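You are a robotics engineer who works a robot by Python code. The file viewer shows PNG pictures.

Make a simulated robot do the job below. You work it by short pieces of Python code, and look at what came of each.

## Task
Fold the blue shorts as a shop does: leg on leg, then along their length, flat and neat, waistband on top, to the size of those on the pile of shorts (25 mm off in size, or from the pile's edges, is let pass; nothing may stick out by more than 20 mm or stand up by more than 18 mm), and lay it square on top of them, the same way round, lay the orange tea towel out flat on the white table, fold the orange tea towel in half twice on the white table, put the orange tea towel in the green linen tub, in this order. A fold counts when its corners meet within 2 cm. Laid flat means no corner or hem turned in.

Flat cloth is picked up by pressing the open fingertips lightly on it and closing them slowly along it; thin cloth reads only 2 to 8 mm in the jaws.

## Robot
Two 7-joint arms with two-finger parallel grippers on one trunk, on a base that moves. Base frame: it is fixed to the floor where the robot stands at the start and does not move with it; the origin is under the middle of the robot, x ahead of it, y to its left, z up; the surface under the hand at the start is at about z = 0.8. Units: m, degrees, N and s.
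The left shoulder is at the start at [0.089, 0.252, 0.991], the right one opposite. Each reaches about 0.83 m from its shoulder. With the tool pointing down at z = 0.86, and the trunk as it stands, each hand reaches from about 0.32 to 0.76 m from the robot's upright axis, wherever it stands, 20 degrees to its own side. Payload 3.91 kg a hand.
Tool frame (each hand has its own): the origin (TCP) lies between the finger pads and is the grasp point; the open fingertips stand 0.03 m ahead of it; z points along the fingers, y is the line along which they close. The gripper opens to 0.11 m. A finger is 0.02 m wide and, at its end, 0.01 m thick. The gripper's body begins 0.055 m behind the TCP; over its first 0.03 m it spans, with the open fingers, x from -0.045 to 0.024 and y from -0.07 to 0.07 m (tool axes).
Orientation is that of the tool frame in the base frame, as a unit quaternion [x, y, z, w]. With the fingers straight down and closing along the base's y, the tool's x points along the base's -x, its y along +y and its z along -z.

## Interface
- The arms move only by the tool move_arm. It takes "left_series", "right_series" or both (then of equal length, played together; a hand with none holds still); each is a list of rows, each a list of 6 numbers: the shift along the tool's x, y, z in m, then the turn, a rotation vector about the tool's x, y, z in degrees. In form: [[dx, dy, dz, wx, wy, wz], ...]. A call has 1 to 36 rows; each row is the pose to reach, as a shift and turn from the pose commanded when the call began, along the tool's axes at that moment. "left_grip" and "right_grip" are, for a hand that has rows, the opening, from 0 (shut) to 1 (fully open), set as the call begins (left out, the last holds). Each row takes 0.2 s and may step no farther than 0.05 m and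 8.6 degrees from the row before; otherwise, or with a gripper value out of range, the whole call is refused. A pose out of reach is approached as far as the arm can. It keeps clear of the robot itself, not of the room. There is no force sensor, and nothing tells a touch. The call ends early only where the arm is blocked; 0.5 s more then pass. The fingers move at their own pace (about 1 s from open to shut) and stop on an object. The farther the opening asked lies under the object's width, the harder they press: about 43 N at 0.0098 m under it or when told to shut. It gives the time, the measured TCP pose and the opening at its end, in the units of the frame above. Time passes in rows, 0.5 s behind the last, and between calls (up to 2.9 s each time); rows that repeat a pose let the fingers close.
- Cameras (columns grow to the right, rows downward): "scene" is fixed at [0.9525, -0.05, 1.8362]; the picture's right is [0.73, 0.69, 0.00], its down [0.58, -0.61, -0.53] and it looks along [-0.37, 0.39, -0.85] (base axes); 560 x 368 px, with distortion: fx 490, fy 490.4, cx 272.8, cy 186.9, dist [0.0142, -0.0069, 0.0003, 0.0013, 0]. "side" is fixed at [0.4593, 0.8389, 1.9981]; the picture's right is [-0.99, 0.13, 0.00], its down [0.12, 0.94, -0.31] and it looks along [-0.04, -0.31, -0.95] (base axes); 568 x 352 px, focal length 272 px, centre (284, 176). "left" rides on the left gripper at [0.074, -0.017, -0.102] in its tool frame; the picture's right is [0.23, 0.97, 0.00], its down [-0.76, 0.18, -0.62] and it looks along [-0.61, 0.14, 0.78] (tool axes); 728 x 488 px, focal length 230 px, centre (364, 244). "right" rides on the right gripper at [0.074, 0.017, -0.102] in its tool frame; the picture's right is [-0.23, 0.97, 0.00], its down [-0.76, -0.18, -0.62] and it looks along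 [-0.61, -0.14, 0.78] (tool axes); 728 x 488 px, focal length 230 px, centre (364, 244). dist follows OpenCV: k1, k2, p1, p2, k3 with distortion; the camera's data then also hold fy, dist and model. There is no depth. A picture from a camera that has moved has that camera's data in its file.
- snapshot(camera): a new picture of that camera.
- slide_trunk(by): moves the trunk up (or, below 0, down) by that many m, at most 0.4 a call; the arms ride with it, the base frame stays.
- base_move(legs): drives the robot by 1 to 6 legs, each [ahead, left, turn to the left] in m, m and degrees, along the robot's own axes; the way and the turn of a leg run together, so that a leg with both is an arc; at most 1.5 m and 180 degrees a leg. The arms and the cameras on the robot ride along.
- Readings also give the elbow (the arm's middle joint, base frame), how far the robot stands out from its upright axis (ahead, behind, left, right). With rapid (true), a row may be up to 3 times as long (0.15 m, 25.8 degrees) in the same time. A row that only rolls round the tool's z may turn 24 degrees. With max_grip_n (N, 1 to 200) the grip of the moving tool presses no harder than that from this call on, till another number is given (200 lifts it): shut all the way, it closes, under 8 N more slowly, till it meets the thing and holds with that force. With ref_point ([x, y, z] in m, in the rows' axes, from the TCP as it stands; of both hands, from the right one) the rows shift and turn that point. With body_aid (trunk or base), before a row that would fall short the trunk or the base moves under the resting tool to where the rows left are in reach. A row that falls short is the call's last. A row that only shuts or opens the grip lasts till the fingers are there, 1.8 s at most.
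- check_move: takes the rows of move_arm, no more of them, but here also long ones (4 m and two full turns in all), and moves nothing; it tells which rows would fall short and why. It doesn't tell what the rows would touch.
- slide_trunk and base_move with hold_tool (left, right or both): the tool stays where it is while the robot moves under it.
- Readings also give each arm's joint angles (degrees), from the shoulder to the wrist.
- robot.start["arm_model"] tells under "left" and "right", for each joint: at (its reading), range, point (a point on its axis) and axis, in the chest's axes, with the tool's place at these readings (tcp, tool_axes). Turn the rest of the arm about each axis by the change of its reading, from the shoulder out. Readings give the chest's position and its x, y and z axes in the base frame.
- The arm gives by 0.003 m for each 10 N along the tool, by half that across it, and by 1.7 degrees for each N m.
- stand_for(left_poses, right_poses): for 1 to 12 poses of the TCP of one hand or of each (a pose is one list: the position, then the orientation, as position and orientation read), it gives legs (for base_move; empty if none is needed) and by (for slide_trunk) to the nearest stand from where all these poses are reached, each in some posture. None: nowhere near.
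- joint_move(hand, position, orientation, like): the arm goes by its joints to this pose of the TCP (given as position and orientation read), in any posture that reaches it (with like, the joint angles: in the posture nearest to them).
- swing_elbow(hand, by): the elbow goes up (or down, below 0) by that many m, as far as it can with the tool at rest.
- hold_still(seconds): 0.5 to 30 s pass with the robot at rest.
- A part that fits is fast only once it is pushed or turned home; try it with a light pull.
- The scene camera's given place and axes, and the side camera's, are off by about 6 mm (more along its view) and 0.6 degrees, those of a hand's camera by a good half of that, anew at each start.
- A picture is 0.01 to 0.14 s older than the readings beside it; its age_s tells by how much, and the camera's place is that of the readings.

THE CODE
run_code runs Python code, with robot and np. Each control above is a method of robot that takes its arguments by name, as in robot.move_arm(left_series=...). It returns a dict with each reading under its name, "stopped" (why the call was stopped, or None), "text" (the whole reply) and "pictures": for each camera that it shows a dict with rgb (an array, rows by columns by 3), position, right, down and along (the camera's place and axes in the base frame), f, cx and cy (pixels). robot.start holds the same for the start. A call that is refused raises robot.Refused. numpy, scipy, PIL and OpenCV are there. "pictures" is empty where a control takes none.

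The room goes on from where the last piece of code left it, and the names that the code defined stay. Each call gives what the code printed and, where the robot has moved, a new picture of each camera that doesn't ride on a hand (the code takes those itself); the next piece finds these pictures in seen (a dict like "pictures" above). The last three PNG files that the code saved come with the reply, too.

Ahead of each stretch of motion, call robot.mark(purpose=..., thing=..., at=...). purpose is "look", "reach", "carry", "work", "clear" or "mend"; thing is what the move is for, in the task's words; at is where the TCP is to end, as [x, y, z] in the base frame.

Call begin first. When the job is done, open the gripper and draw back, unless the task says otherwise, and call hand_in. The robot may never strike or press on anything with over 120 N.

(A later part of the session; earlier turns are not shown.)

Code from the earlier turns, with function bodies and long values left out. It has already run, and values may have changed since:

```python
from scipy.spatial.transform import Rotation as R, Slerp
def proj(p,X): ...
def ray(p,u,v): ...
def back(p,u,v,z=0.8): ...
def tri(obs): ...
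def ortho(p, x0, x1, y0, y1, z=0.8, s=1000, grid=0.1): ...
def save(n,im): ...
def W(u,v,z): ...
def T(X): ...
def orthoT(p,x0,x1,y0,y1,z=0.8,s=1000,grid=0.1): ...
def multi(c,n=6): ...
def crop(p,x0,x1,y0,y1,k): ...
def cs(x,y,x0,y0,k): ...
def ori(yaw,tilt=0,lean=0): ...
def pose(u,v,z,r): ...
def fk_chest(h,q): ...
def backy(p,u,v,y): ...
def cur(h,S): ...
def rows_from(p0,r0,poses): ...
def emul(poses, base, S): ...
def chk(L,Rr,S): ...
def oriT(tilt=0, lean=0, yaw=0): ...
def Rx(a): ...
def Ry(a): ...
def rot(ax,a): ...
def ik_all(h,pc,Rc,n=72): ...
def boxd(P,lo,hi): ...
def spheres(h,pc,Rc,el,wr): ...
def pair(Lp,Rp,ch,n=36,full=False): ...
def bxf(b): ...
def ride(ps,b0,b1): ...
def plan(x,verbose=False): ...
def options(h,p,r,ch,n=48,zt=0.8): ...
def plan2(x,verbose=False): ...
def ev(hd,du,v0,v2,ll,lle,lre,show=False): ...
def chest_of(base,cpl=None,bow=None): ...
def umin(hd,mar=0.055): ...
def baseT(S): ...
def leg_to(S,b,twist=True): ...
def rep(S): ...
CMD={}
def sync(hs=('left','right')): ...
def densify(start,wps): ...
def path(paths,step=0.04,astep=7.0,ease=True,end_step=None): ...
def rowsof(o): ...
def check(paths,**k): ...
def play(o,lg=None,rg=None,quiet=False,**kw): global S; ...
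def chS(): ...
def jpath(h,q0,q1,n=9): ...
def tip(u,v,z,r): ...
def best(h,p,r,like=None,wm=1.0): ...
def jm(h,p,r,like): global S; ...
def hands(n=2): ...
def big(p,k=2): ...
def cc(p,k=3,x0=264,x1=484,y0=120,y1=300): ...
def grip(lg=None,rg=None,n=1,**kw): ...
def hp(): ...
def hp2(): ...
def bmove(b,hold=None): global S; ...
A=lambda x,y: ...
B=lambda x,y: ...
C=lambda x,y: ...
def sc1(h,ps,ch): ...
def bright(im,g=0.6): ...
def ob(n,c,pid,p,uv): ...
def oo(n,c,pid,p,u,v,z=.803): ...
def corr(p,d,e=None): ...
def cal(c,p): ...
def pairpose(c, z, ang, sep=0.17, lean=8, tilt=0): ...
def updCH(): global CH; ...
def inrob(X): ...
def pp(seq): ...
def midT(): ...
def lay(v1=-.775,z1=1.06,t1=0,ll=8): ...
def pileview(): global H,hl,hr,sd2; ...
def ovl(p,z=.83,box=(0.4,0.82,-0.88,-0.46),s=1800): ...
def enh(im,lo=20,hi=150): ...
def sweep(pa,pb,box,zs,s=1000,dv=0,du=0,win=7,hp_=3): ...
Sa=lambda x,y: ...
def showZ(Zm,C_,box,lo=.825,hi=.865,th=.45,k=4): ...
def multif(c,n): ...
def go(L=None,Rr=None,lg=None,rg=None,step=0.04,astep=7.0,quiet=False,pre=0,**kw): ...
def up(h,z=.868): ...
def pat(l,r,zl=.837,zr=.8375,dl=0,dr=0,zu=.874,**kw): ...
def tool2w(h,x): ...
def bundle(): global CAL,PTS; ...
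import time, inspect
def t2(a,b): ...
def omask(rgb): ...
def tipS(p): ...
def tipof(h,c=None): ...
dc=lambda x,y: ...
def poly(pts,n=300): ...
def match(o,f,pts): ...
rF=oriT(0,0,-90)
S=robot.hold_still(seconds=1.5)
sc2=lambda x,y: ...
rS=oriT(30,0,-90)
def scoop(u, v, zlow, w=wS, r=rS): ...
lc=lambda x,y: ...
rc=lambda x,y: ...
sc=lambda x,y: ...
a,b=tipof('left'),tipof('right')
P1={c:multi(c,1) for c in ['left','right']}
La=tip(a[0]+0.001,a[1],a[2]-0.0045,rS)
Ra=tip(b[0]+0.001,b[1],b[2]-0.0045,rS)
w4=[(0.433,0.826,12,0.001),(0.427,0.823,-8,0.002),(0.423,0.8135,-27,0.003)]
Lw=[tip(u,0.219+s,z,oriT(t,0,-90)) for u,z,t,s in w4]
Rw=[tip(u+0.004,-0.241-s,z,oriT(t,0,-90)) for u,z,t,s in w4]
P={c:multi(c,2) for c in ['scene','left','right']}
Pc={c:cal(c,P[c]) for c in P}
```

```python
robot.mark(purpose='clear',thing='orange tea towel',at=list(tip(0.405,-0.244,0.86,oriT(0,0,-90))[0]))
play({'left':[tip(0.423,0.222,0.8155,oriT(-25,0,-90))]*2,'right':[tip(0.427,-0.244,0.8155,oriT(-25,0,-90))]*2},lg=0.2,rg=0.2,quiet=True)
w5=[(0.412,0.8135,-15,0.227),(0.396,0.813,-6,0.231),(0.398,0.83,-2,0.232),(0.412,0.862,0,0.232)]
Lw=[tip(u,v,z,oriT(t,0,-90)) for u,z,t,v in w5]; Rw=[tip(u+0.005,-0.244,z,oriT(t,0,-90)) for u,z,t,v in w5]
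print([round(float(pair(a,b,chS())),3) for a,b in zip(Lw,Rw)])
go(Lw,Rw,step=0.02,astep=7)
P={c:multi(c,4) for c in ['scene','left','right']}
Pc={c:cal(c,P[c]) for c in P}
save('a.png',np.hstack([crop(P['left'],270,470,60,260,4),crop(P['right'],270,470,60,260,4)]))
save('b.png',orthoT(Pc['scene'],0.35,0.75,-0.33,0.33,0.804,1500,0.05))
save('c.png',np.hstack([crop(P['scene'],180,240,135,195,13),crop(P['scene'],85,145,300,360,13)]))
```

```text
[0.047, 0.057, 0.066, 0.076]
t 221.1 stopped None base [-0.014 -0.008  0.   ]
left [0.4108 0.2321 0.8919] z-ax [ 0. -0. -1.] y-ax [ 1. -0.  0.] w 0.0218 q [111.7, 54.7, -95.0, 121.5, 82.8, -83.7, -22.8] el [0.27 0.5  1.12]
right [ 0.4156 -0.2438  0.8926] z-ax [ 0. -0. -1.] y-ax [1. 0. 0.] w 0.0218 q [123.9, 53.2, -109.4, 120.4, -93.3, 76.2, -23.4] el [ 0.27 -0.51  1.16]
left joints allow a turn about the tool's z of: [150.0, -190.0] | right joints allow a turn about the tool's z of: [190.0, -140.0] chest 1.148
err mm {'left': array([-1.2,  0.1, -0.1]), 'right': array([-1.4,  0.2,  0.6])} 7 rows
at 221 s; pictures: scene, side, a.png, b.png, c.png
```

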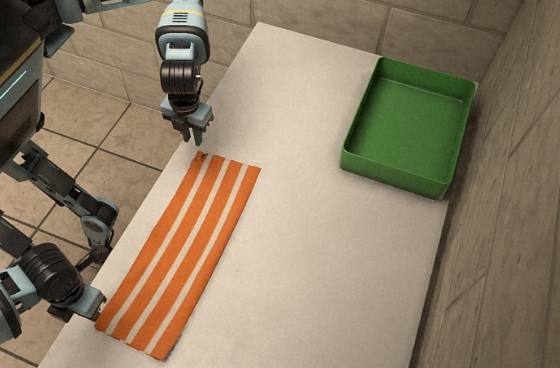

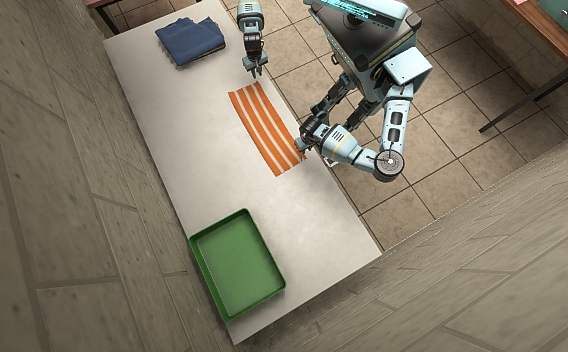

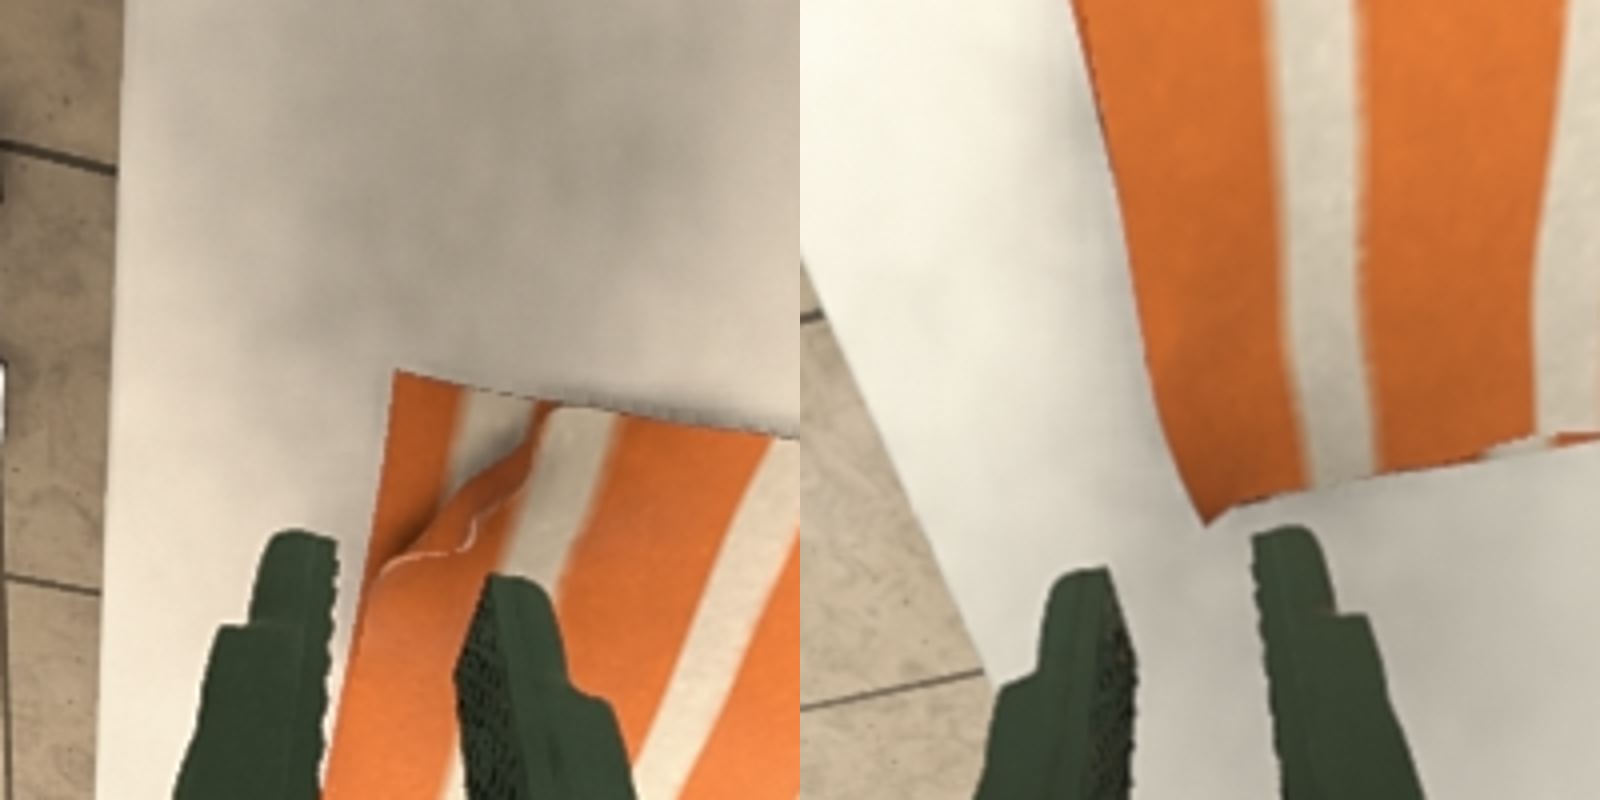

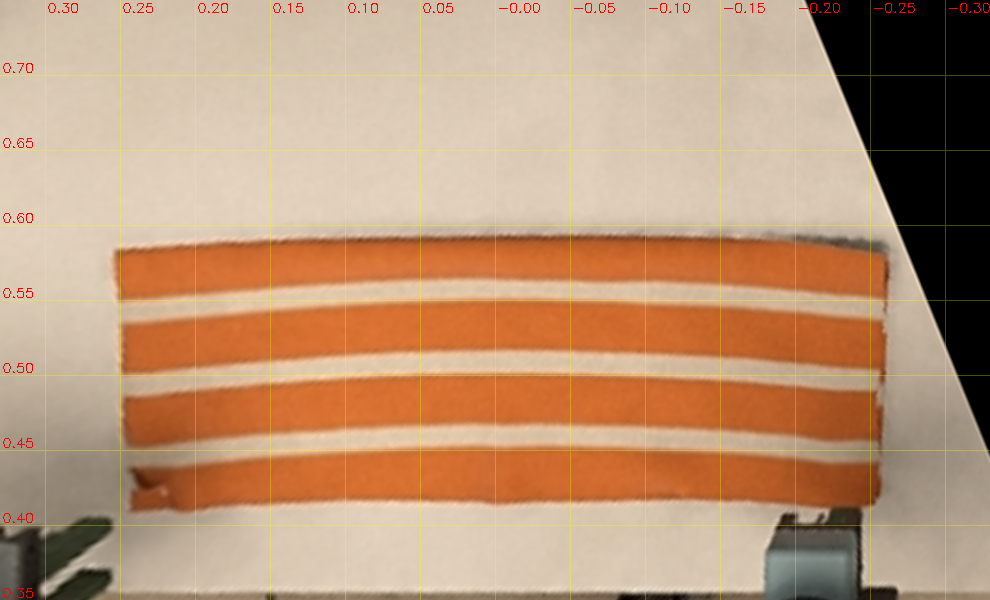

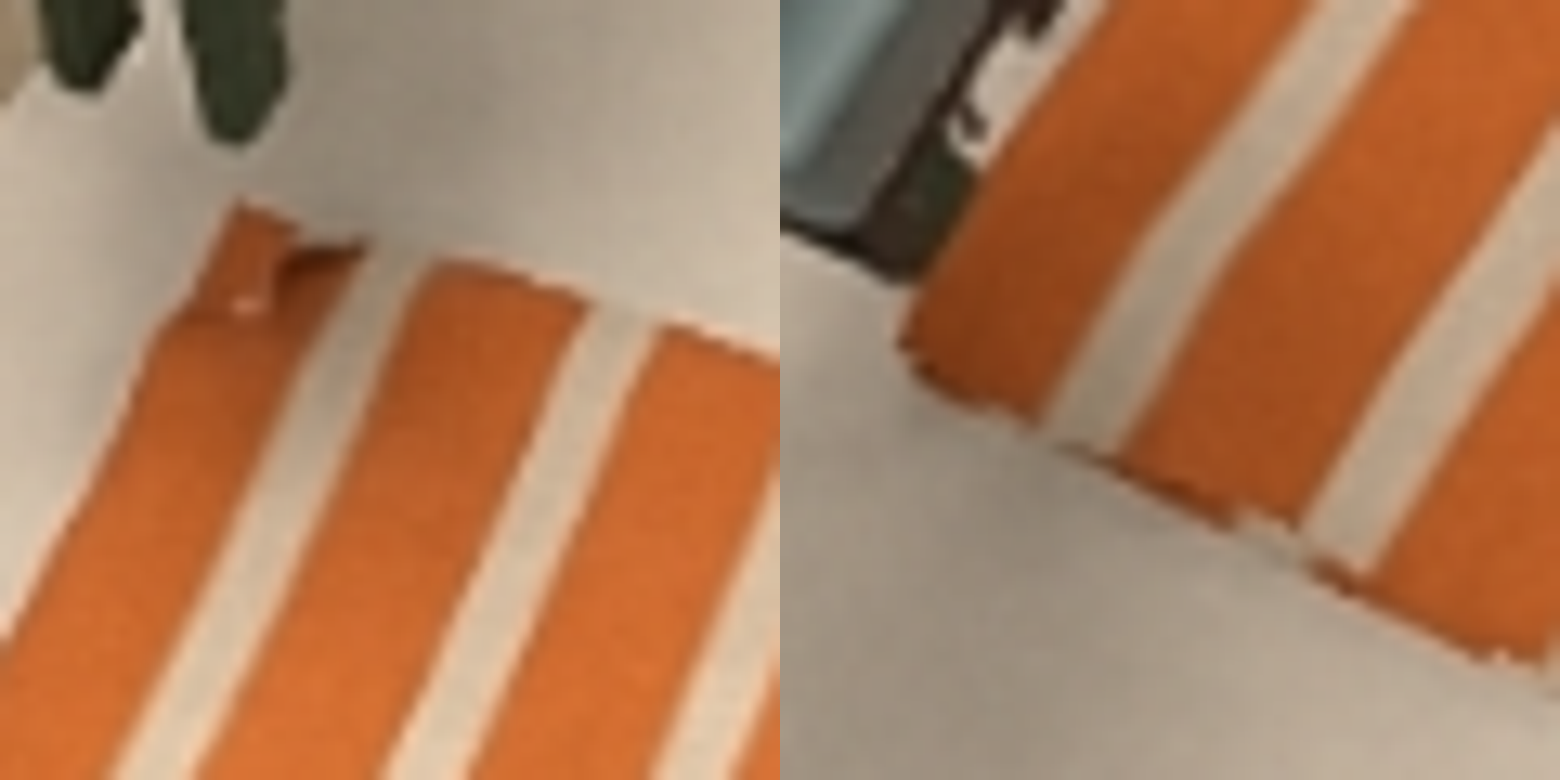

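```python
sc=lambda x,y:(Pc['scene'],*cs(x,y,180,135,13)); lc=lambda x,y:(Pc['left'],*cs(x,y,270,60,4))
for n,a,b in [('low',(240,198),(396,370)),('tip',(248,305),(465,548)),('st1',(437,258),(622,415)),('st2',(592,305),(775,437))]:
    X,e=tri([sc(*a),lc(*b)]); print(n,T(X).round(4),e)
save('a.png',crop(P['left'],350,430,140,220,12))
```

```text
low [0.4072 0.2479 0.7984] [array([ 0.2, -0. ]), array([-0.6,  0.2])]
tip [0.4274 0.2185 0.8102] [array([ 0.9, -0.1]), array([-2.7,  0.9])]
st1 [0.4523 0.2495 0.8003] [array([ 0.7, -0.2]), array([-2.3,  0.9])]
st2 [0.4852 0.2519 0.7988] [array([ 0.6, -0.3]), array([-2.4,  1. ])]
at 221 s; pictures: a.png
```

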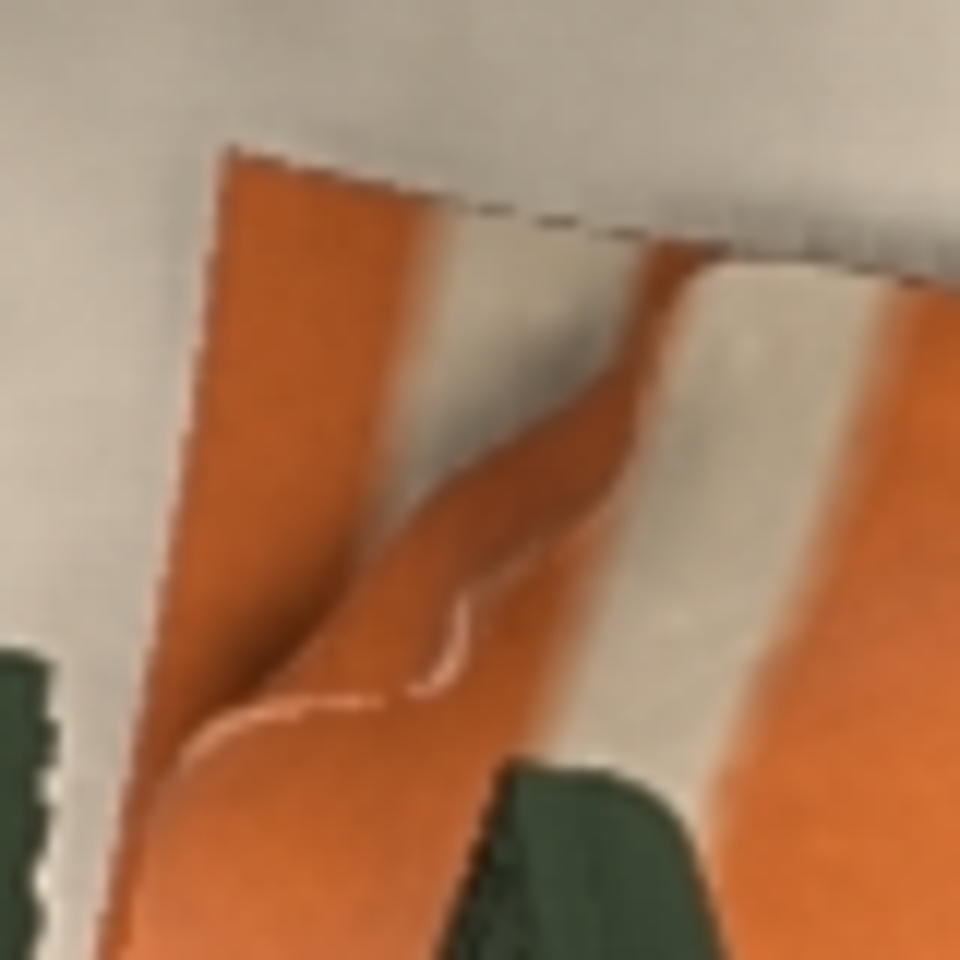

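```python
robot.mark(purpose='mend',thing='orange tea towel',at=list(W(0.421,0.234,0.832)))
go([tip(0.445,0.203,0.835,rF),tip(0.450,0.197,0.8095,rF)],None,lg=0.0,step=0.02,quiet=True)
Q={c:multi(c,1) for c in ['left']}
play({'left':[tip(*x,rF) for x in [(0.445,0.203,0.8085),(0.437,0.213,0.8085),(0.429,0.223,0.8085),(0.423,0.231,0.808),(0.421,0.234,0.8055),(0.421,0.234,0.8015)]]})
Q2={c:multi(c,1) for c in ['left']}
go([tip(0.421,0.234,0.82,rF),tip(0.425,0.232,0.865,rF)],None,step=0.03,quiet=True)
P={c:multi(c,4) for c in ['scene','left']}
Pc={c:cal(c,P[c]) for c in P}
save('a.png',np.hstack([crop(q['left'],290,450,90,250,3) for q in [Q,Q2,P]]))
save('b.png',orthoT(Pc['scene'],0.35,0.75,-0.33,0.33,0.804,1500,0.05))
save('c.png',np.hstack([crop(P['scene'],180,240,135,195,13),crop(P['left'],310,430,110,240,6)]))
```

```text
t 224.0 stopped None base [-0.014 -0.008  0.   ]
left [0.4202 0.2339 0.8325] z-ax [ 0.  0. -1.] y-ax [ 1. -0.  0.] w 0.0000 q [106.2, 52.5, -98.7, 116.4, 76.5, -77.9, -24.3] el [0.27 0.49 1.09]
right [ 0.4155 -0.244   0.8924] z-ax [ 0. -0. -1.] y-ax [1. 0. 0.] w 0.0218 q [123.9, 53.2, -109.4, 120.4, -93.3, 76.2, -23.3] el [ 0.27 -0.51  1.16]
left joints allow a turn about the tool's z of: [150.0, -200.0] chest 1.1478
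err mm {'left': array([-0.8, -0.1,  1. ])} 6 rows
at 225 s; pictures: scene, side, a.png, b.png, c.png
```

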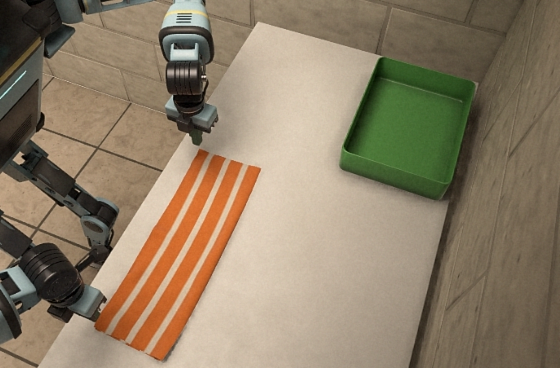

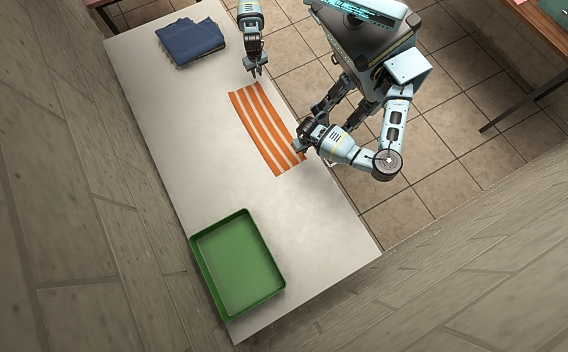

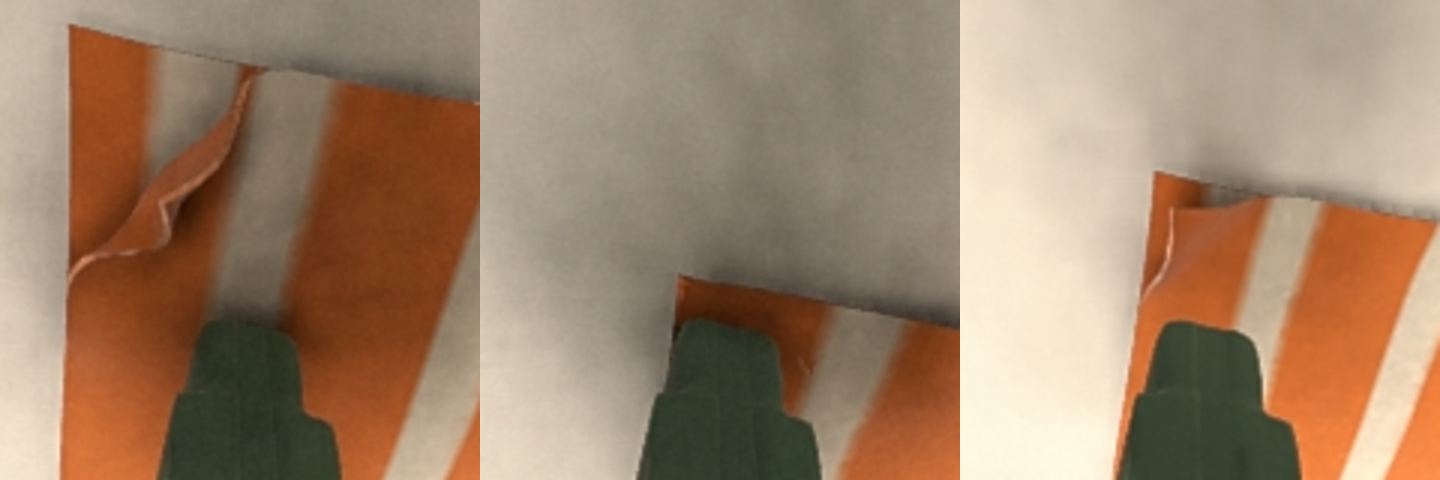

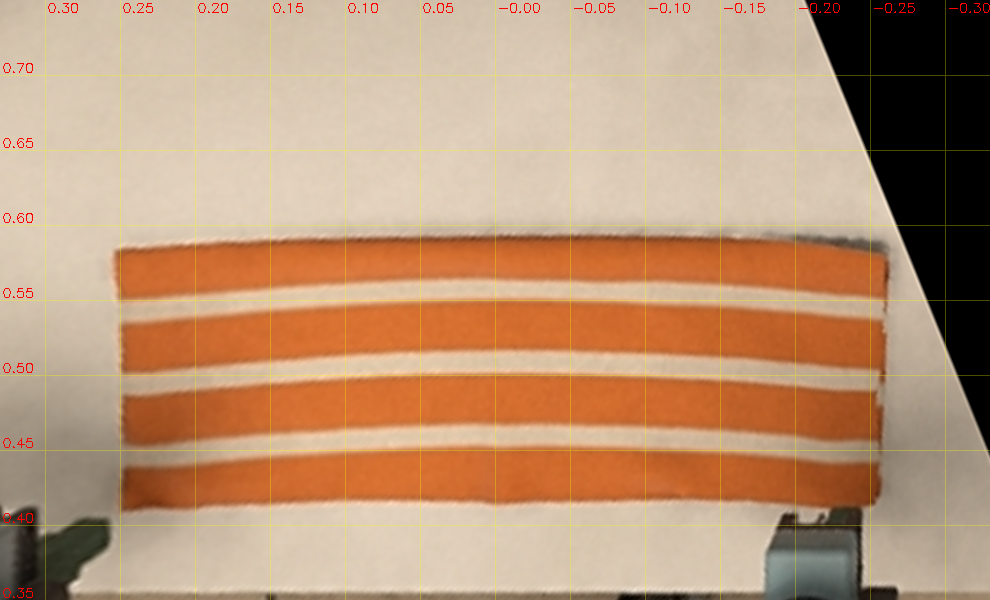

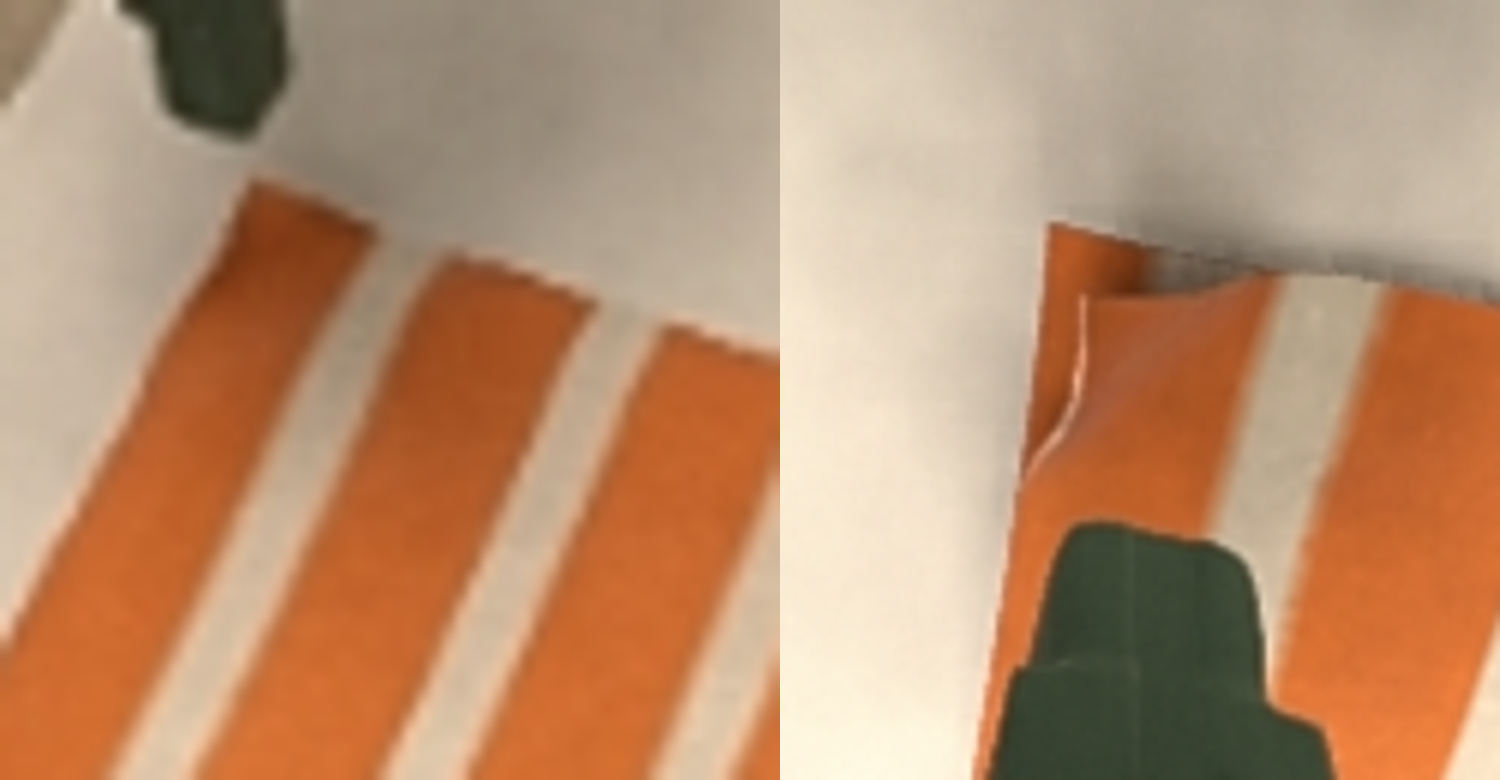

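```python
sc=lambda x,y:(Pc['scene'],*cs(x,y,180,135,13)); lc=lambda x,y:(Pc['left'],*cs(x-780,y,310,110,6))
X,e=tri([sc(253,180),lc(1085,295)]); print('A',T(X).round(4),e, 'low',T(back(Pc['left'],*lc(1050,222)[1:],0.7984)).round(4))
```

```text
A [0.4136 0.2447 0.8117] [array([0.2, 0. ]), array([-0.7,  0.2])] low [0.4083 0.2488 0.7984]
at 225 s; pictures: none, as the robot has not moved
```

```python
import itertools
uN,uF,vM=0.430,0.578,-0.003
def hp_(u,v,z,tilt,lean,yaw):
    # tilt>0: fingers toward -v ; lean>0: fingers toward +u ; yaw 0 / 180 = camera toward / away from robot
    Rw_=R.from_euler('z',21.5,degrees=True)
    r=Rw_*R.from_euler('x',-tilt,degrees=True)*R.from_euler('y',-lean,degrees=True)*Rw_.inv()*oriT(0,0,yaw)
    return tip(u,v,z,r)
keys=[(0,0.80,0),(0,1.04,0),(0.13,0.93,25),(0.24,0.822,45)]
def score(base,farh,ln,lf,yn,yf,cz=1.148,sg=1,keys=keys):
    ch=chest_of(base,(0.0467,cz),26.5); out=[]
    for dv,z,t in keys:
        n_=hp_(uN,vM+sg*dv,z,sg*t,ln,yn); f_=hp_(uF,vM+sg*dv,z,sg*t,lf,yf)
        out.append(float(pair(n_,f_,ch,24) if farh=='right' else pair(f_,n_,ch,24)))
    return out
res=[]
t0=time.time()
for farh,hds in [('right',[20,35,50]),('left',[-20,-35,-50])]:
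    for hd in hds:
        for bu in [0.0,0.08,0.16]:
            for off in [-0.08,0,0.08]:
                bv=0.13+off-(0.5-bu)*np.tan(np.radians(hd))*0.8
                s=score((bu,bv,hd),farh,10,-8,0,180); res.append((min(s),farh,hd,bu,round(bv,3),np.round(s,3)))
res.sort(key=lambda x:-x[0])
for r in res[:14]: print(r)
print(time.time()-t0)
```

```text
(-0.0028864579027484184, 'left', -35, 0.16, np.float64(0.4), array([ 0.016,  0.017,  0.049, -0.003]))
(-0.005411126518510135, 'left', -50, 0.16, np.float64(0.454), array([ 0.049,  0.05 ,  0.08 , -0.005]))
(-0.00858189435222613, 'left', -50, 0.08, np.float64(0.45), array([-0.008, -0.007,  0.067, -0.009]))
(-0.010891212666705504, 'left', -35, 0.08, np.float64(0.365), array([ 0.004,  0.005,  0.06 , -0.011]))
(-0.0146281739755536, 'left', -20, 0.16, np.float64(0.309), array([ 0.013,  0.013,  0.02 , -0.015]))
(-0.025032099997474397, 'right', 20, 0.16, np.float64(0.111), array([ 0.   , -0.025,  0.026,  0.014]))
(-0.02663836068778257, 'left', -20, 0.08, np.float64(0.252), array([ 0.044,  0.04 ,  0.052, -0.027]))
(-0.035802151371054074, 'left', -35, 0.16, np.float64(0.32), array([ 0.067,  0.066,  0.02 , -0.036]))
(-0.03766015137821066, 'right', 20, 0.08, np.float64(0.088), array([ 0.009, -0.009,  0.063, -0.038]))
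(-0.042181959960897186, 'left', -35, 0.0, np.float64(0.33), array([-0.031, -0.03 ,  0.044, -0.042]))
(-0.045, 'right', 35, 0.16, np.float64(0.02), array([ 0.005, -0.045,  0.047,  0.026]))
(-0.04583823038348915, 'left', -20, 0.16, np.float64(0.229), array([ 0.02 ,  0.019, -0.004, -0.046]))
(-0.04607472325303424, 'left', -35, 0.08, np.float64(0.285), array([ 0.081,  0.077,  0.039, -0.046]))
(-0.04860072283815442, 'right', 20, 0.16, np.float64(0.031), array([ 0.031, -0.031,  0.007, -0.049]))
1.03336763381958
at 225 s; pictures: none, as the robot has not moved
```

```python
keys2=[(0,0.80,0),(-0.06,0.92,10),(-0.14,1.04,20),(-0.01,0.93,30),(0.10,0.822,38)]
res=[]
for farh,hds in [('right',[10,20,35,50]),('left',[-10,-20,-35,-50])]:
    for hd in hds:
        for bu in [-0.02,0.04,0.10,0.16]:
            for off in [-0.12,-0.06,0,0.06,0.12]:
                bv=0.08+off-(0.5-bu)*np.tan(np.radians(hd))*0.8
                s=score((bu,bv,hd),farh,10,-8,0,180,keys=keys2); res.append((round(min(s),3),farh,hd,bu,round(bv,3),np.round(s,3)))
res.sort(key=lambda x:-x[0])
for r in res[:12]: print(r)
print([r for r in res if r[1]=='right'][:5])
```

```text
(0.031, 'left', -50, 0.16, np.float64(0.344), array([0.081, 0.081, 0.081, 0.073, 0.031]))
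(0.028, 'left', -35, 0.16, np.float64(0.33), array([0.069, 0.058, 0.028, 0.046, 0.037]))
(0.026, 'left', -50, 0.16, np.float64(0.404), array([0.081, 0.081, 0.026, 0.081, 0.055]))
(0.022, 'left', -35, 0.1, np.float64(0.304), array([0.081, 0.081, 0.022, 0.073, 0.037]))
(0.018, 'left', -20, 0.1, np.float64(0.196), array([0.06 , 0.042, 0.043, 0.067, 0.018]))
(0.017, 'left', -50, 0.1, np.float64(0.341), array([0.081, 0.081, 0.081, 0.069, 0.017]))
(0.015, 'left', -10, 0.1, np.float64(0.136), array([0.044, 0.022, 0.027, 0.058, 0.015]))
(0.015, 'left', -35, 0.16, np.float64(0.27), array([0.062, 0.048, 0.059, 0.051, 0.015]))
(0.013, 'right', 20, 0.04, np.float64(0.006), array([0.05 , 0.036, 0.013, 0.057, 0.032]))
(0.012, 'left', -35, 0.1, np.float64(0.244), array([0.081, 0.081, 0.08 , 0.063, 0.012]))
(0.006, 'right', 10, 0.04, np.float64(0.075), array([0.046, 0.031, 0.006, 0.05 , 0.031]))
(0.006, 'right', 50, 0.16, np.float64(-0.244), array([0.081, 0.078, 0.007, 0.071, 0.006]))
[(0.013, 'right', 20, 0.04, np.float64(0.006), array([0.05 , 0.036, 0.013, 0.057, 0.032])), (0.006, 'right', 10, 0.04, np.float64(0.075), array([0.046, 0.031, 0.006, 0.05 , 0.031])), (0.006, 'right', 50, 0.16, np.float64(-0.244), array([0.081, 0.078, 0.007, 0.071, 0.006])), (0.003, 'right', 10, 0.1, np.float64(0.084), array([0.041, 0.023, 0.003, 0.06 , 0.046])), (0.002, 'right', 35, 0.1, np.float64(-0.144), array([0.081, 0.07 , 0.002, 0.061, 0.002]))]
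at 225 s; pictures: none, as the robot has not moved
```

```python
from scipy.optimize import minimize
def mk(x):
    bu,bv,hd,ln,lf,top,t1,t2,ln2,lf2=x
    ks=[(0,0.80,0,ln,lf),(top*0.45,0.92,t1*0.5,(ln+ln2)/2,(lf+lf2)/2),(top,1.04,t1,ln2,lf2),(top+0.13,0.93,(t1+t2)/2,ln2,lf2),(top+0.24,0.822,t2,ln2,lf2)]
    return ks
def sc_(x,farh,yn=0,yf=180,cz=1.148):
    ch=chest_of(x[:3],(0.0467,cz),26.5); out=[]
    for dv,z,t,ln,lf in mk(x):
        n_=hp_(uN,vM+dv,z,t,ln,yn); f_=hp_(uF,vM+dv,z,t,lf,yf)
        out.append(float(pair(n_,f_,ch,24) if farh=='right' else pair(f_,n_,ch,24)))
    return np.array(out)
rng=np.random.default_rng(0)
def opt(farh,x0,lo,hi,n=900,**k):
    x=np.array(x0,float); lo=np.array(lo,float);hi=np.array(hi,float); b=sc_(x,farh,**k).min(); sg=(hi-lo)*0.12
    for i in range(n):
        y=np.clip(x+sg*rng.normal(size=len(x))*(rng.random(len(x))<0.4)*(1-0.8*i/n),lo,hi)
        if y[0]>umin(y[2])-0.04: continue
        s=sc_(y,farh,**k).min()
        if s>b: x,b=y,s
    return x.round(3),sc_(x,farh,**k).round(3)
print(opt('left',[0.1,0.2,-22,10,-8,-0.14,20,35,10,-8],[-0.05,0,-30,0,-10,-0.2,0,30,0,-15],[0.2,0.3,-5,10,8,0,40,50,18,10]))
print(opt('right',[0.04,0.0,20,10,-8,-0.14,20,35,10,-8],[-0.05,-0.2,5,0,-10,-0.2,0,30,0,-15],[0.2,0.2,35,10,8,0,40,50,18,10]))
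```

```text
(array([  0.093,   0.222, -24.779,   7.876, -10.   ,  -0.188,  34.487,  30.   ,  13.431,   0.262]), array([0.081, 0.059, 0.059, 0.061, 0.059]))
(array([ 0.03 , -0.005, 16.862,  9.911, -7.568, -0.149, 35.102, 30.   ,  8.464, -1.391]), array([0.066, 0.064, 0.046, 0.054, 0.047]))
at 225 s; pictures: none, as the robot has not moved
```

```python
uN,uF,vM=0.433,0.576,-0.003
B2=(0.03,-0.005,17)
def NP(dv,z,t,ln=10): return hp_(uN,vM+dv,z,t,ln,0)
def FP(dv,z,t,lf=-7.5): return hp_(uF,vM+dv,z,t,lf,180)
seq=[(0,0.86,0,10,-7.5),(0,0.801,0,10,-7.5),(-0.02,0.87,6,10,-7),(-0.08,0.96,20,9,-5),(-0.145,1.04,33,9,-3),(-0.095,1.0,33,9,-3),(-0.015,0.93,33,9,-3),(0.055,0.86,34,9,-3),(0.095,0.822,36,9,-3),(0.125,0.82,25,9,-3)]
Ls=[NP(a,b,c,d) for a,b,c,d,e in seq]; Rs=[FP(a,b,c,e) for a,b,c,d,e in seq]
ch=chest_of(B2)
for a,b in zip(Ls,Rs): print(pair(a,b,ch,full=True))
# way in, as it will be after the base move
def ride(pose,b0,b1):
    R0=R.from_euler('z',b0[2]+21.5,degrees=True);R1=R.from_euler('z',b1[2]+21.5,degrees=True)
    return W(b1[0],b1[1],0)+R1.apply(R0.inv().apply(pose[0]-W(b0[0],b0[1],0))),R1*R0.inv()*pose[1]
for h in CMD: print(h,tipof(h,ride(CMD[h],baseT(S),B2)))
Lin=[tip(0.40,0.17,0.88,oriT(0,4,-37))]; Rin=[tip(0.56,-0.06,0.88,oriT(0,2,-128))]
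print(pair(Lin[0],Rin[0],ch))
print(chk(emul(Lin+Ls,B2,S),emul(Rin+Rs,B2,S),S)['text'])
```

```text
(np.float64(0.06472521350954821), array([105.,  -4., -91.,  99.,  69., -91.,  85.]), array([ 104.,   32.,  -82.,   90.,   87.,  -93., -106.]), array([0.34, 0.3 , 1.07]), array([ 0.49, -0.29,  1.08]))
(np.float64(0.0656517658046145), array([ 91.,  -3., -88.,  96.,  55., -94.,  80.]), array([  98.,   31.,  -83.,   86.,   82.,  -88., -109.]), array([0.32, 0.3 , 1.  ]), array([ 0.48, -0.28,  1.05]))
(np.float64(0.0661025630112503), array([106.,  -3., -90., 100.,  70., -85.,  87.]), array([ 113.,   32.,  -94.,   90.,   92.,  -92., -105.]), array([0.34, 0.3 , 1.08]), array([ 0.49, -0.29,  1.12]))
(np.float64(0.06073897134062084), array([121.,  -5., -90.,  99.,  86., -69.,  89.]), array([ 138.,   31., -116.,   93.,  107.,  -96., -106.]), array([0.35, 0.3 , 1.17]), array([ 0.48, -0.29,  1.24]))
(np.float64(0.03887059281060393), array([118., -10., -77.,  94.,  84., -69.,  90.]), array([ 153.,   30., -128.,   96.,  112., -103., -112.]), array([0.35, 0.27, 1.15]), array([ 0.45, -0.29,  1.31]))
(np.float64(0.054093022589591915), array([ 96.,  -6., -65., 102.,  69., -85.,  84.]), array([ 149.,   20., -131.,   91.,  115.,  -98., -109.]), array([0.34, 0.29, 1.04]), array([ 0.46, -0.24,  1.3 ]))
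(np.float64(0.0552552628710824), array([ 72.,  -0., -52., 111.,  55., -98.,  68.]), array([ 138.,    7., -130.,   78.,  116.,  -94., -106.]), array([0.27, 0.3 , 0.92]), array([ 0.47, -0.15,  1.25]))
(np.float64(0.054418976673035836), array([ 60.,   9., -45., 113.,  54., -95.,  54.]), array([ 122.,   -4., -124.,   57.,  108.,  -99., -107.]), array([0.2 , 0.34, 0.87]), array([ 0.47, -0.08,  1.16]))
(np.float64(0.026634440325620023), array([  47.,    4.,  -30.,  112.,   46., -102.,   36.]), array([ 108.,  -15., -111.,   32.,   88., -107., -115.]), array([0.15, 0.3 , 0.84]), array([ 0.43, -0.03,  1.08]))
(np.float64(0.042217390244580884), array([ 58.,  16., -44., 113.,  51., -98.,  47.]), array([ 108.,  -10., -102.,   39.,   86., -101., -112.]), array([0.18, 0.38, 0.87]), array([ 0.44, -0.05,  1.09]))
left [0.37958058 0.35319632 0.865     ]
right [ 0.51109907 -0.10434372  0.862     ]
0.08503333116191394
every row is in reach
at 225 s; pictures: scene, side
```

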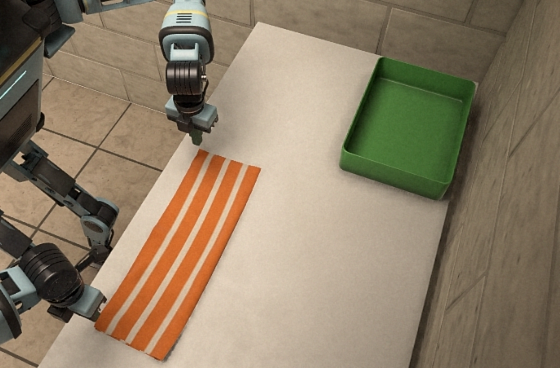

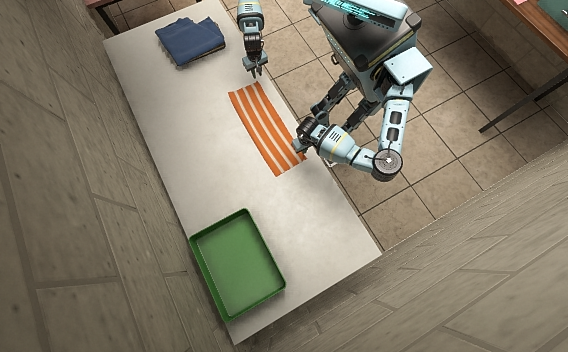

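```python
robot.mark(purpose='reach',thing='orange tea towel',at=list(FP(0,0.801,0)[0]))
bmove(B2)
go(Lin+[NP(0.004,0.845,0)],Rin+[FP(0,0.845,0)],lg=0.47,rg=0.47,step=0.04,astep=8)
P={c:multi(c,4) for c in ['scene','left','right','side']}
Pc={c:cal(c,P[c]) for c in P}
save('a.png',np.vstack([P['left']['rgb'],P['right']['rgb']]))
save('b.png',np.vstack([orthoT(Pc[c],0.37,0.63,-0.3,0.3,0.804,1800,0.05) for c in ['left','right']]))
```

```text
t 226.7 stopped None base [ 0.029 -0.006 17.1  ]
left [0.3787 0.3538 0.8952] z-ax [ 0. -0. -1.] y-ax [0.96 0.29 0.  ] w 0.0000 q [113.0, 53.4, -95.6, 118.6, 84.1, -83.5, -24.5] el [0.16 0.56 1.12]
right [ 0.511  -0.1035  0.8926] z-ax [ 0. -0. -1.] y-ax [0.95 0.3  0.  ] w 0.0218 q [123.9, 53.2, -109.4, 120.4, -93.3, 76.2, -23.3] el [ 0.45 -0.4   1.16]
 chest 1.1479
t 230.6 stopped None base [ 0.029 -0.006 17.2  ]
left [0.4273 0.0013 0.8748] z-ax [ 0.17 -0.   -0.99] y-ax [ 0.01  1.   -0.  ] w 0.0514 q [106.8, -3.8, -94.3, 98.3, 70.0, -87.0, 85.7] el [0.34 0.31 1.08]
right [ 0.5801 -0.0029  0.8748] z-ax [-0.13 -0.   -0.99] y-ax [-0. -1.  0.] w 0.0518 q [119.0, 32.0, -106.4, 89.5, -80.6, 77.0, 72.3] el [ 0.49 -0.28  1.14]
left joints allow a turn about the tool's z of: [260.0, -100.0] | right joints allow a turn about the tool's z of: [100.0, -240.0] chest 1.1471
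err mm {'left': array([-0.5,  0.3,  0.3]), 'right': array([0.2, 0.1, 0.1])} 15 rows
at 231 s; pictures: scene, side, a.png, b.png
```

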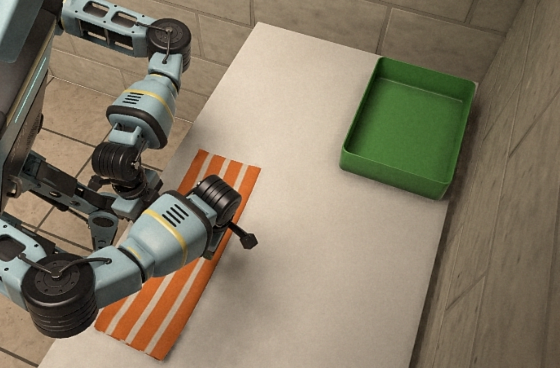

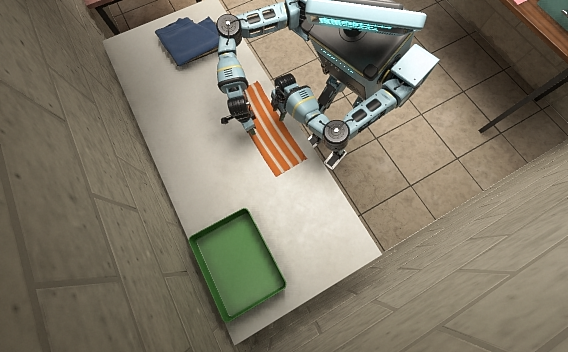

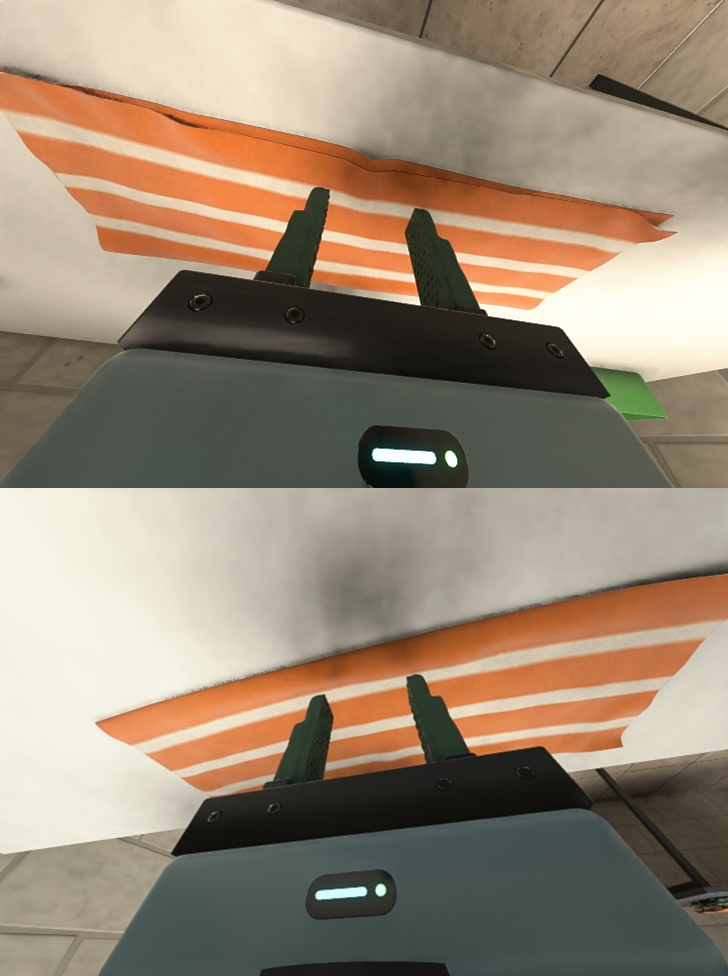

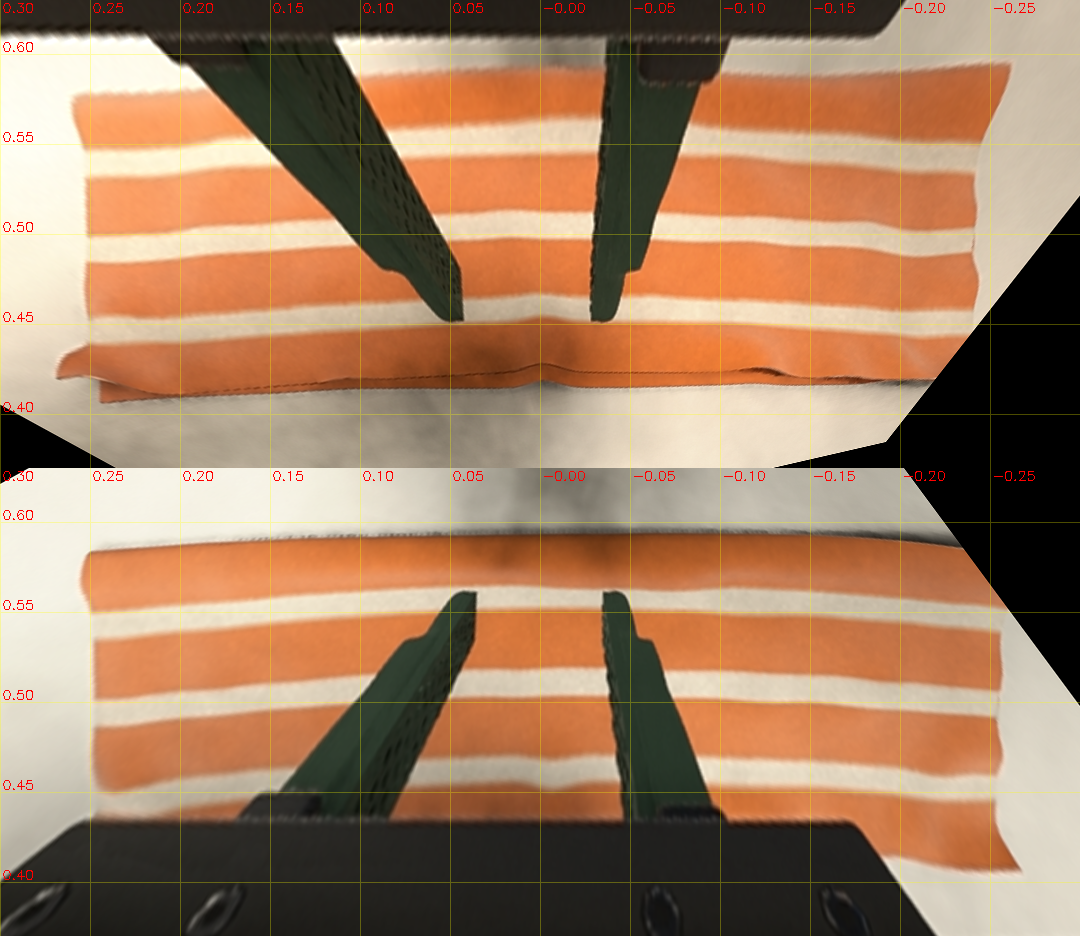

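```python
uN=0.435; vM=-0.002
go([NP(0,0.815,0),NP(0,0.8012,0)],[FP(0,0.815,0),FP(0,0.8012,0)],step=0.018)
P0={c:multi(c,1) for c in ['left','right']}
grip(0.2,0.2,3,max_grip_n=25)
P1={c:multi(c,1) for c in ['left','right']}
grip(0.0,0.0,1,max_grip_n=25); rep(S)
P2={c:multi(c,1) for c in ['left','right']}
save('a.png',np.vstack([np.hstack([crop(Q[c],260,480,130,280,3) for c in ['left','right']]) for Q in [P0,P1,P2]]))
```

```text
t 231.9 stopped None base [ 0.029 -0.006 17.2  ]
left [ 0.43   -0.0019  0.8323] z-ax [ 0.17 -0.   -0.99] y-ax [0.01 1.   0.  ] w 0.0514 q [102.5, -4.7, -98.0, 94.8, 65.6, -83.6, 84.7] el [0.34 0.3  1.06]
right [ 0.5807 -0.0022  0.8341] z-ax [-0.13  0.   -0.99] y-ax [-0. -1. -0.] w 0.0518 q [115.2, 30.5, -108.5, 86.8, -82.8, 72.9, 71.3] el [ 0.49 -0.27  1.12]
left joints allow a turn about the tool's z of: [260.0, -120.0] | right joints allow a turn about the tool's z of: [100.0, -240.0] chest 1.1486
err mm {'left': array([0.2, 0.1, 1.6]), 'right': array([ 0.8, -0.2,  3.2])} 4 rows
t 238.6 stopped None base [ 0.029 -0.006 17.2  ]
left [ 0.4298 -0.0024  0.8322] z-ax [ 0.18  0.   -0.98] y-ax [0. 1. 0.] w 0.0032 q [102.5, -4.8, -98.0, 94.9, 65.3, -83.8, 85.2] el [0.34 0.3  1.05]
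right [ 0.5807 -0.0019  0.8341] z-ax [-0.13  0.   -0.99] y-ax [-0. -1. -0.] w 0.0044 q [115.2, 30.5, -108.3, 86.7, -82.7, 73.1, 71.2] el [ 0.49 -0.27  1.12]
left joints allow a turn about the tool's z of: [260.0, -120.0] | right joints allow a turn about the tool's z of: [100.0, -240.0] chest 1.1484
at 239 s; pictures: scene, side, a.png
```

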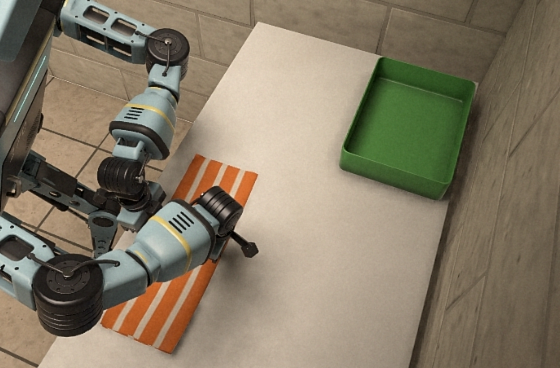

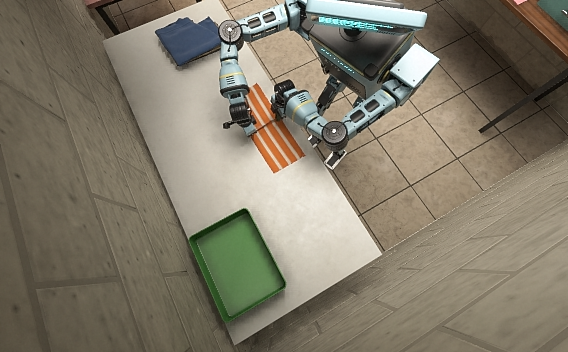

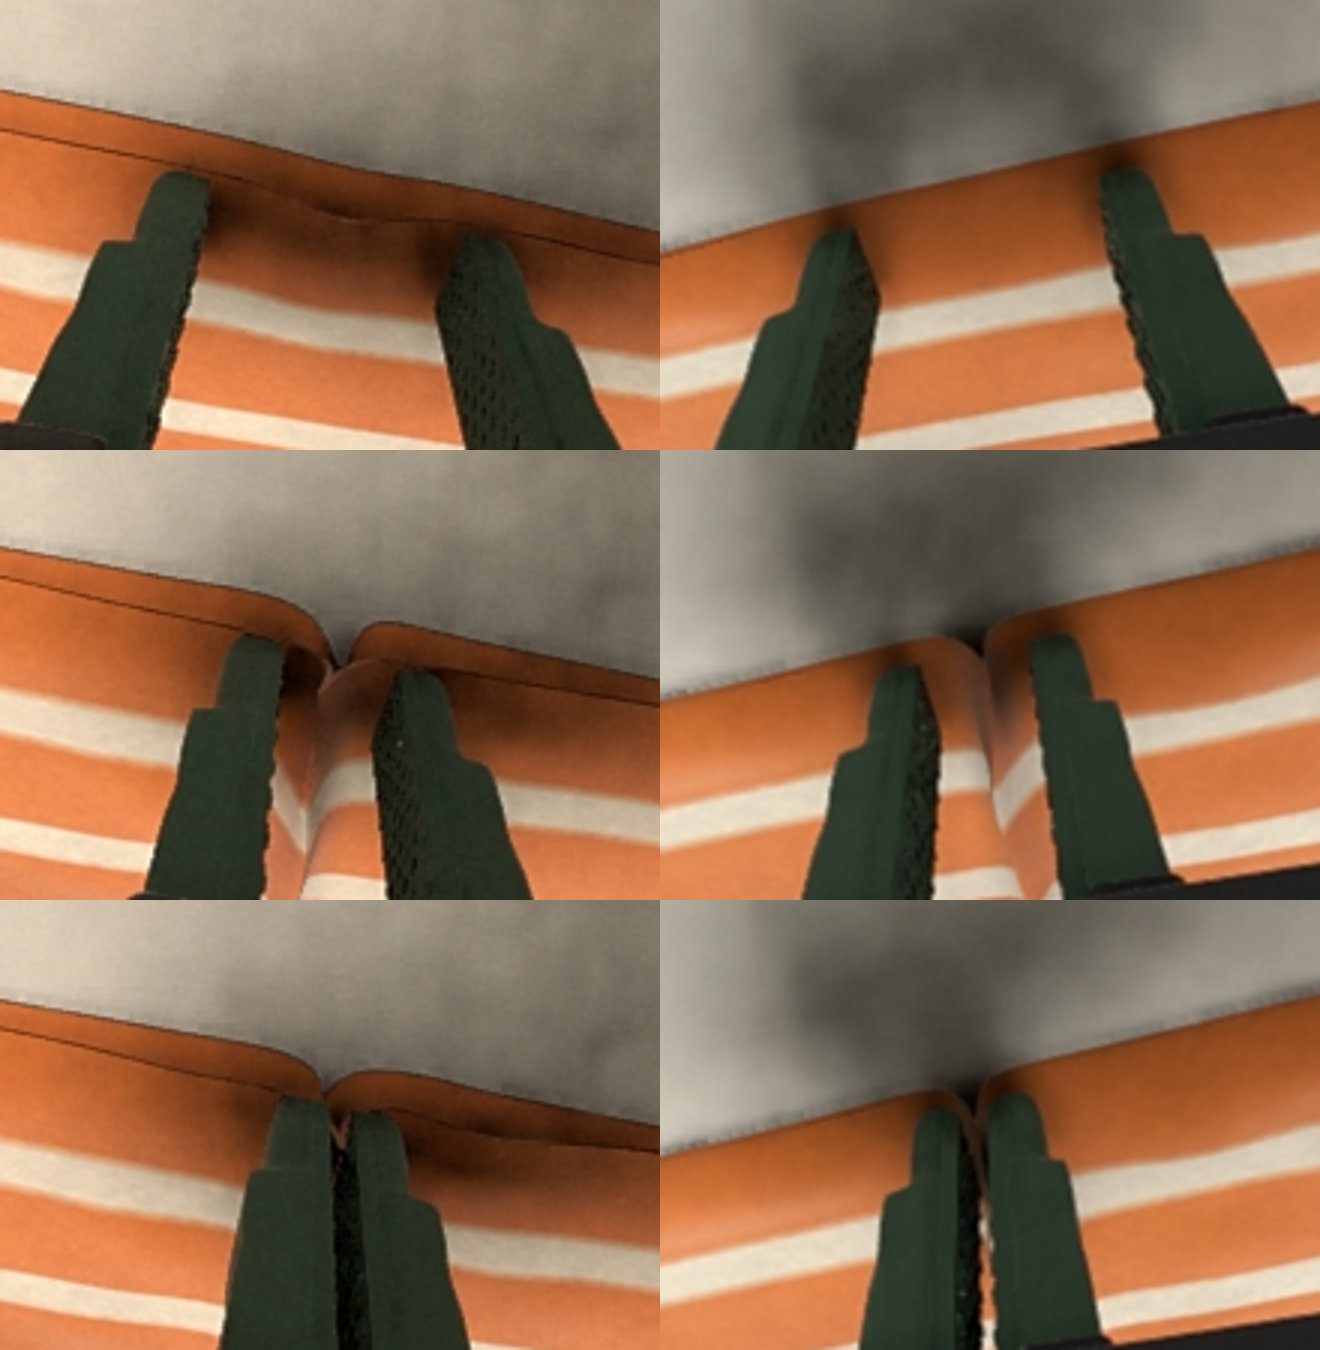

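```python
P={c:multi(c,4) for c in ['scene','left','right','side']}
Pc={c:cal(c,P[c]) for c in P}
save('a.png',np.vstack([orthoT(Pc[c],0.37,0.63,-0.3,0.3,0.804,1800,0.05) for c in ['scene','side']]))
save('b.png',crop(P['left'],330,420,160,230,12))
```

```text
at 239 s; pictures: a.png, b.png
```

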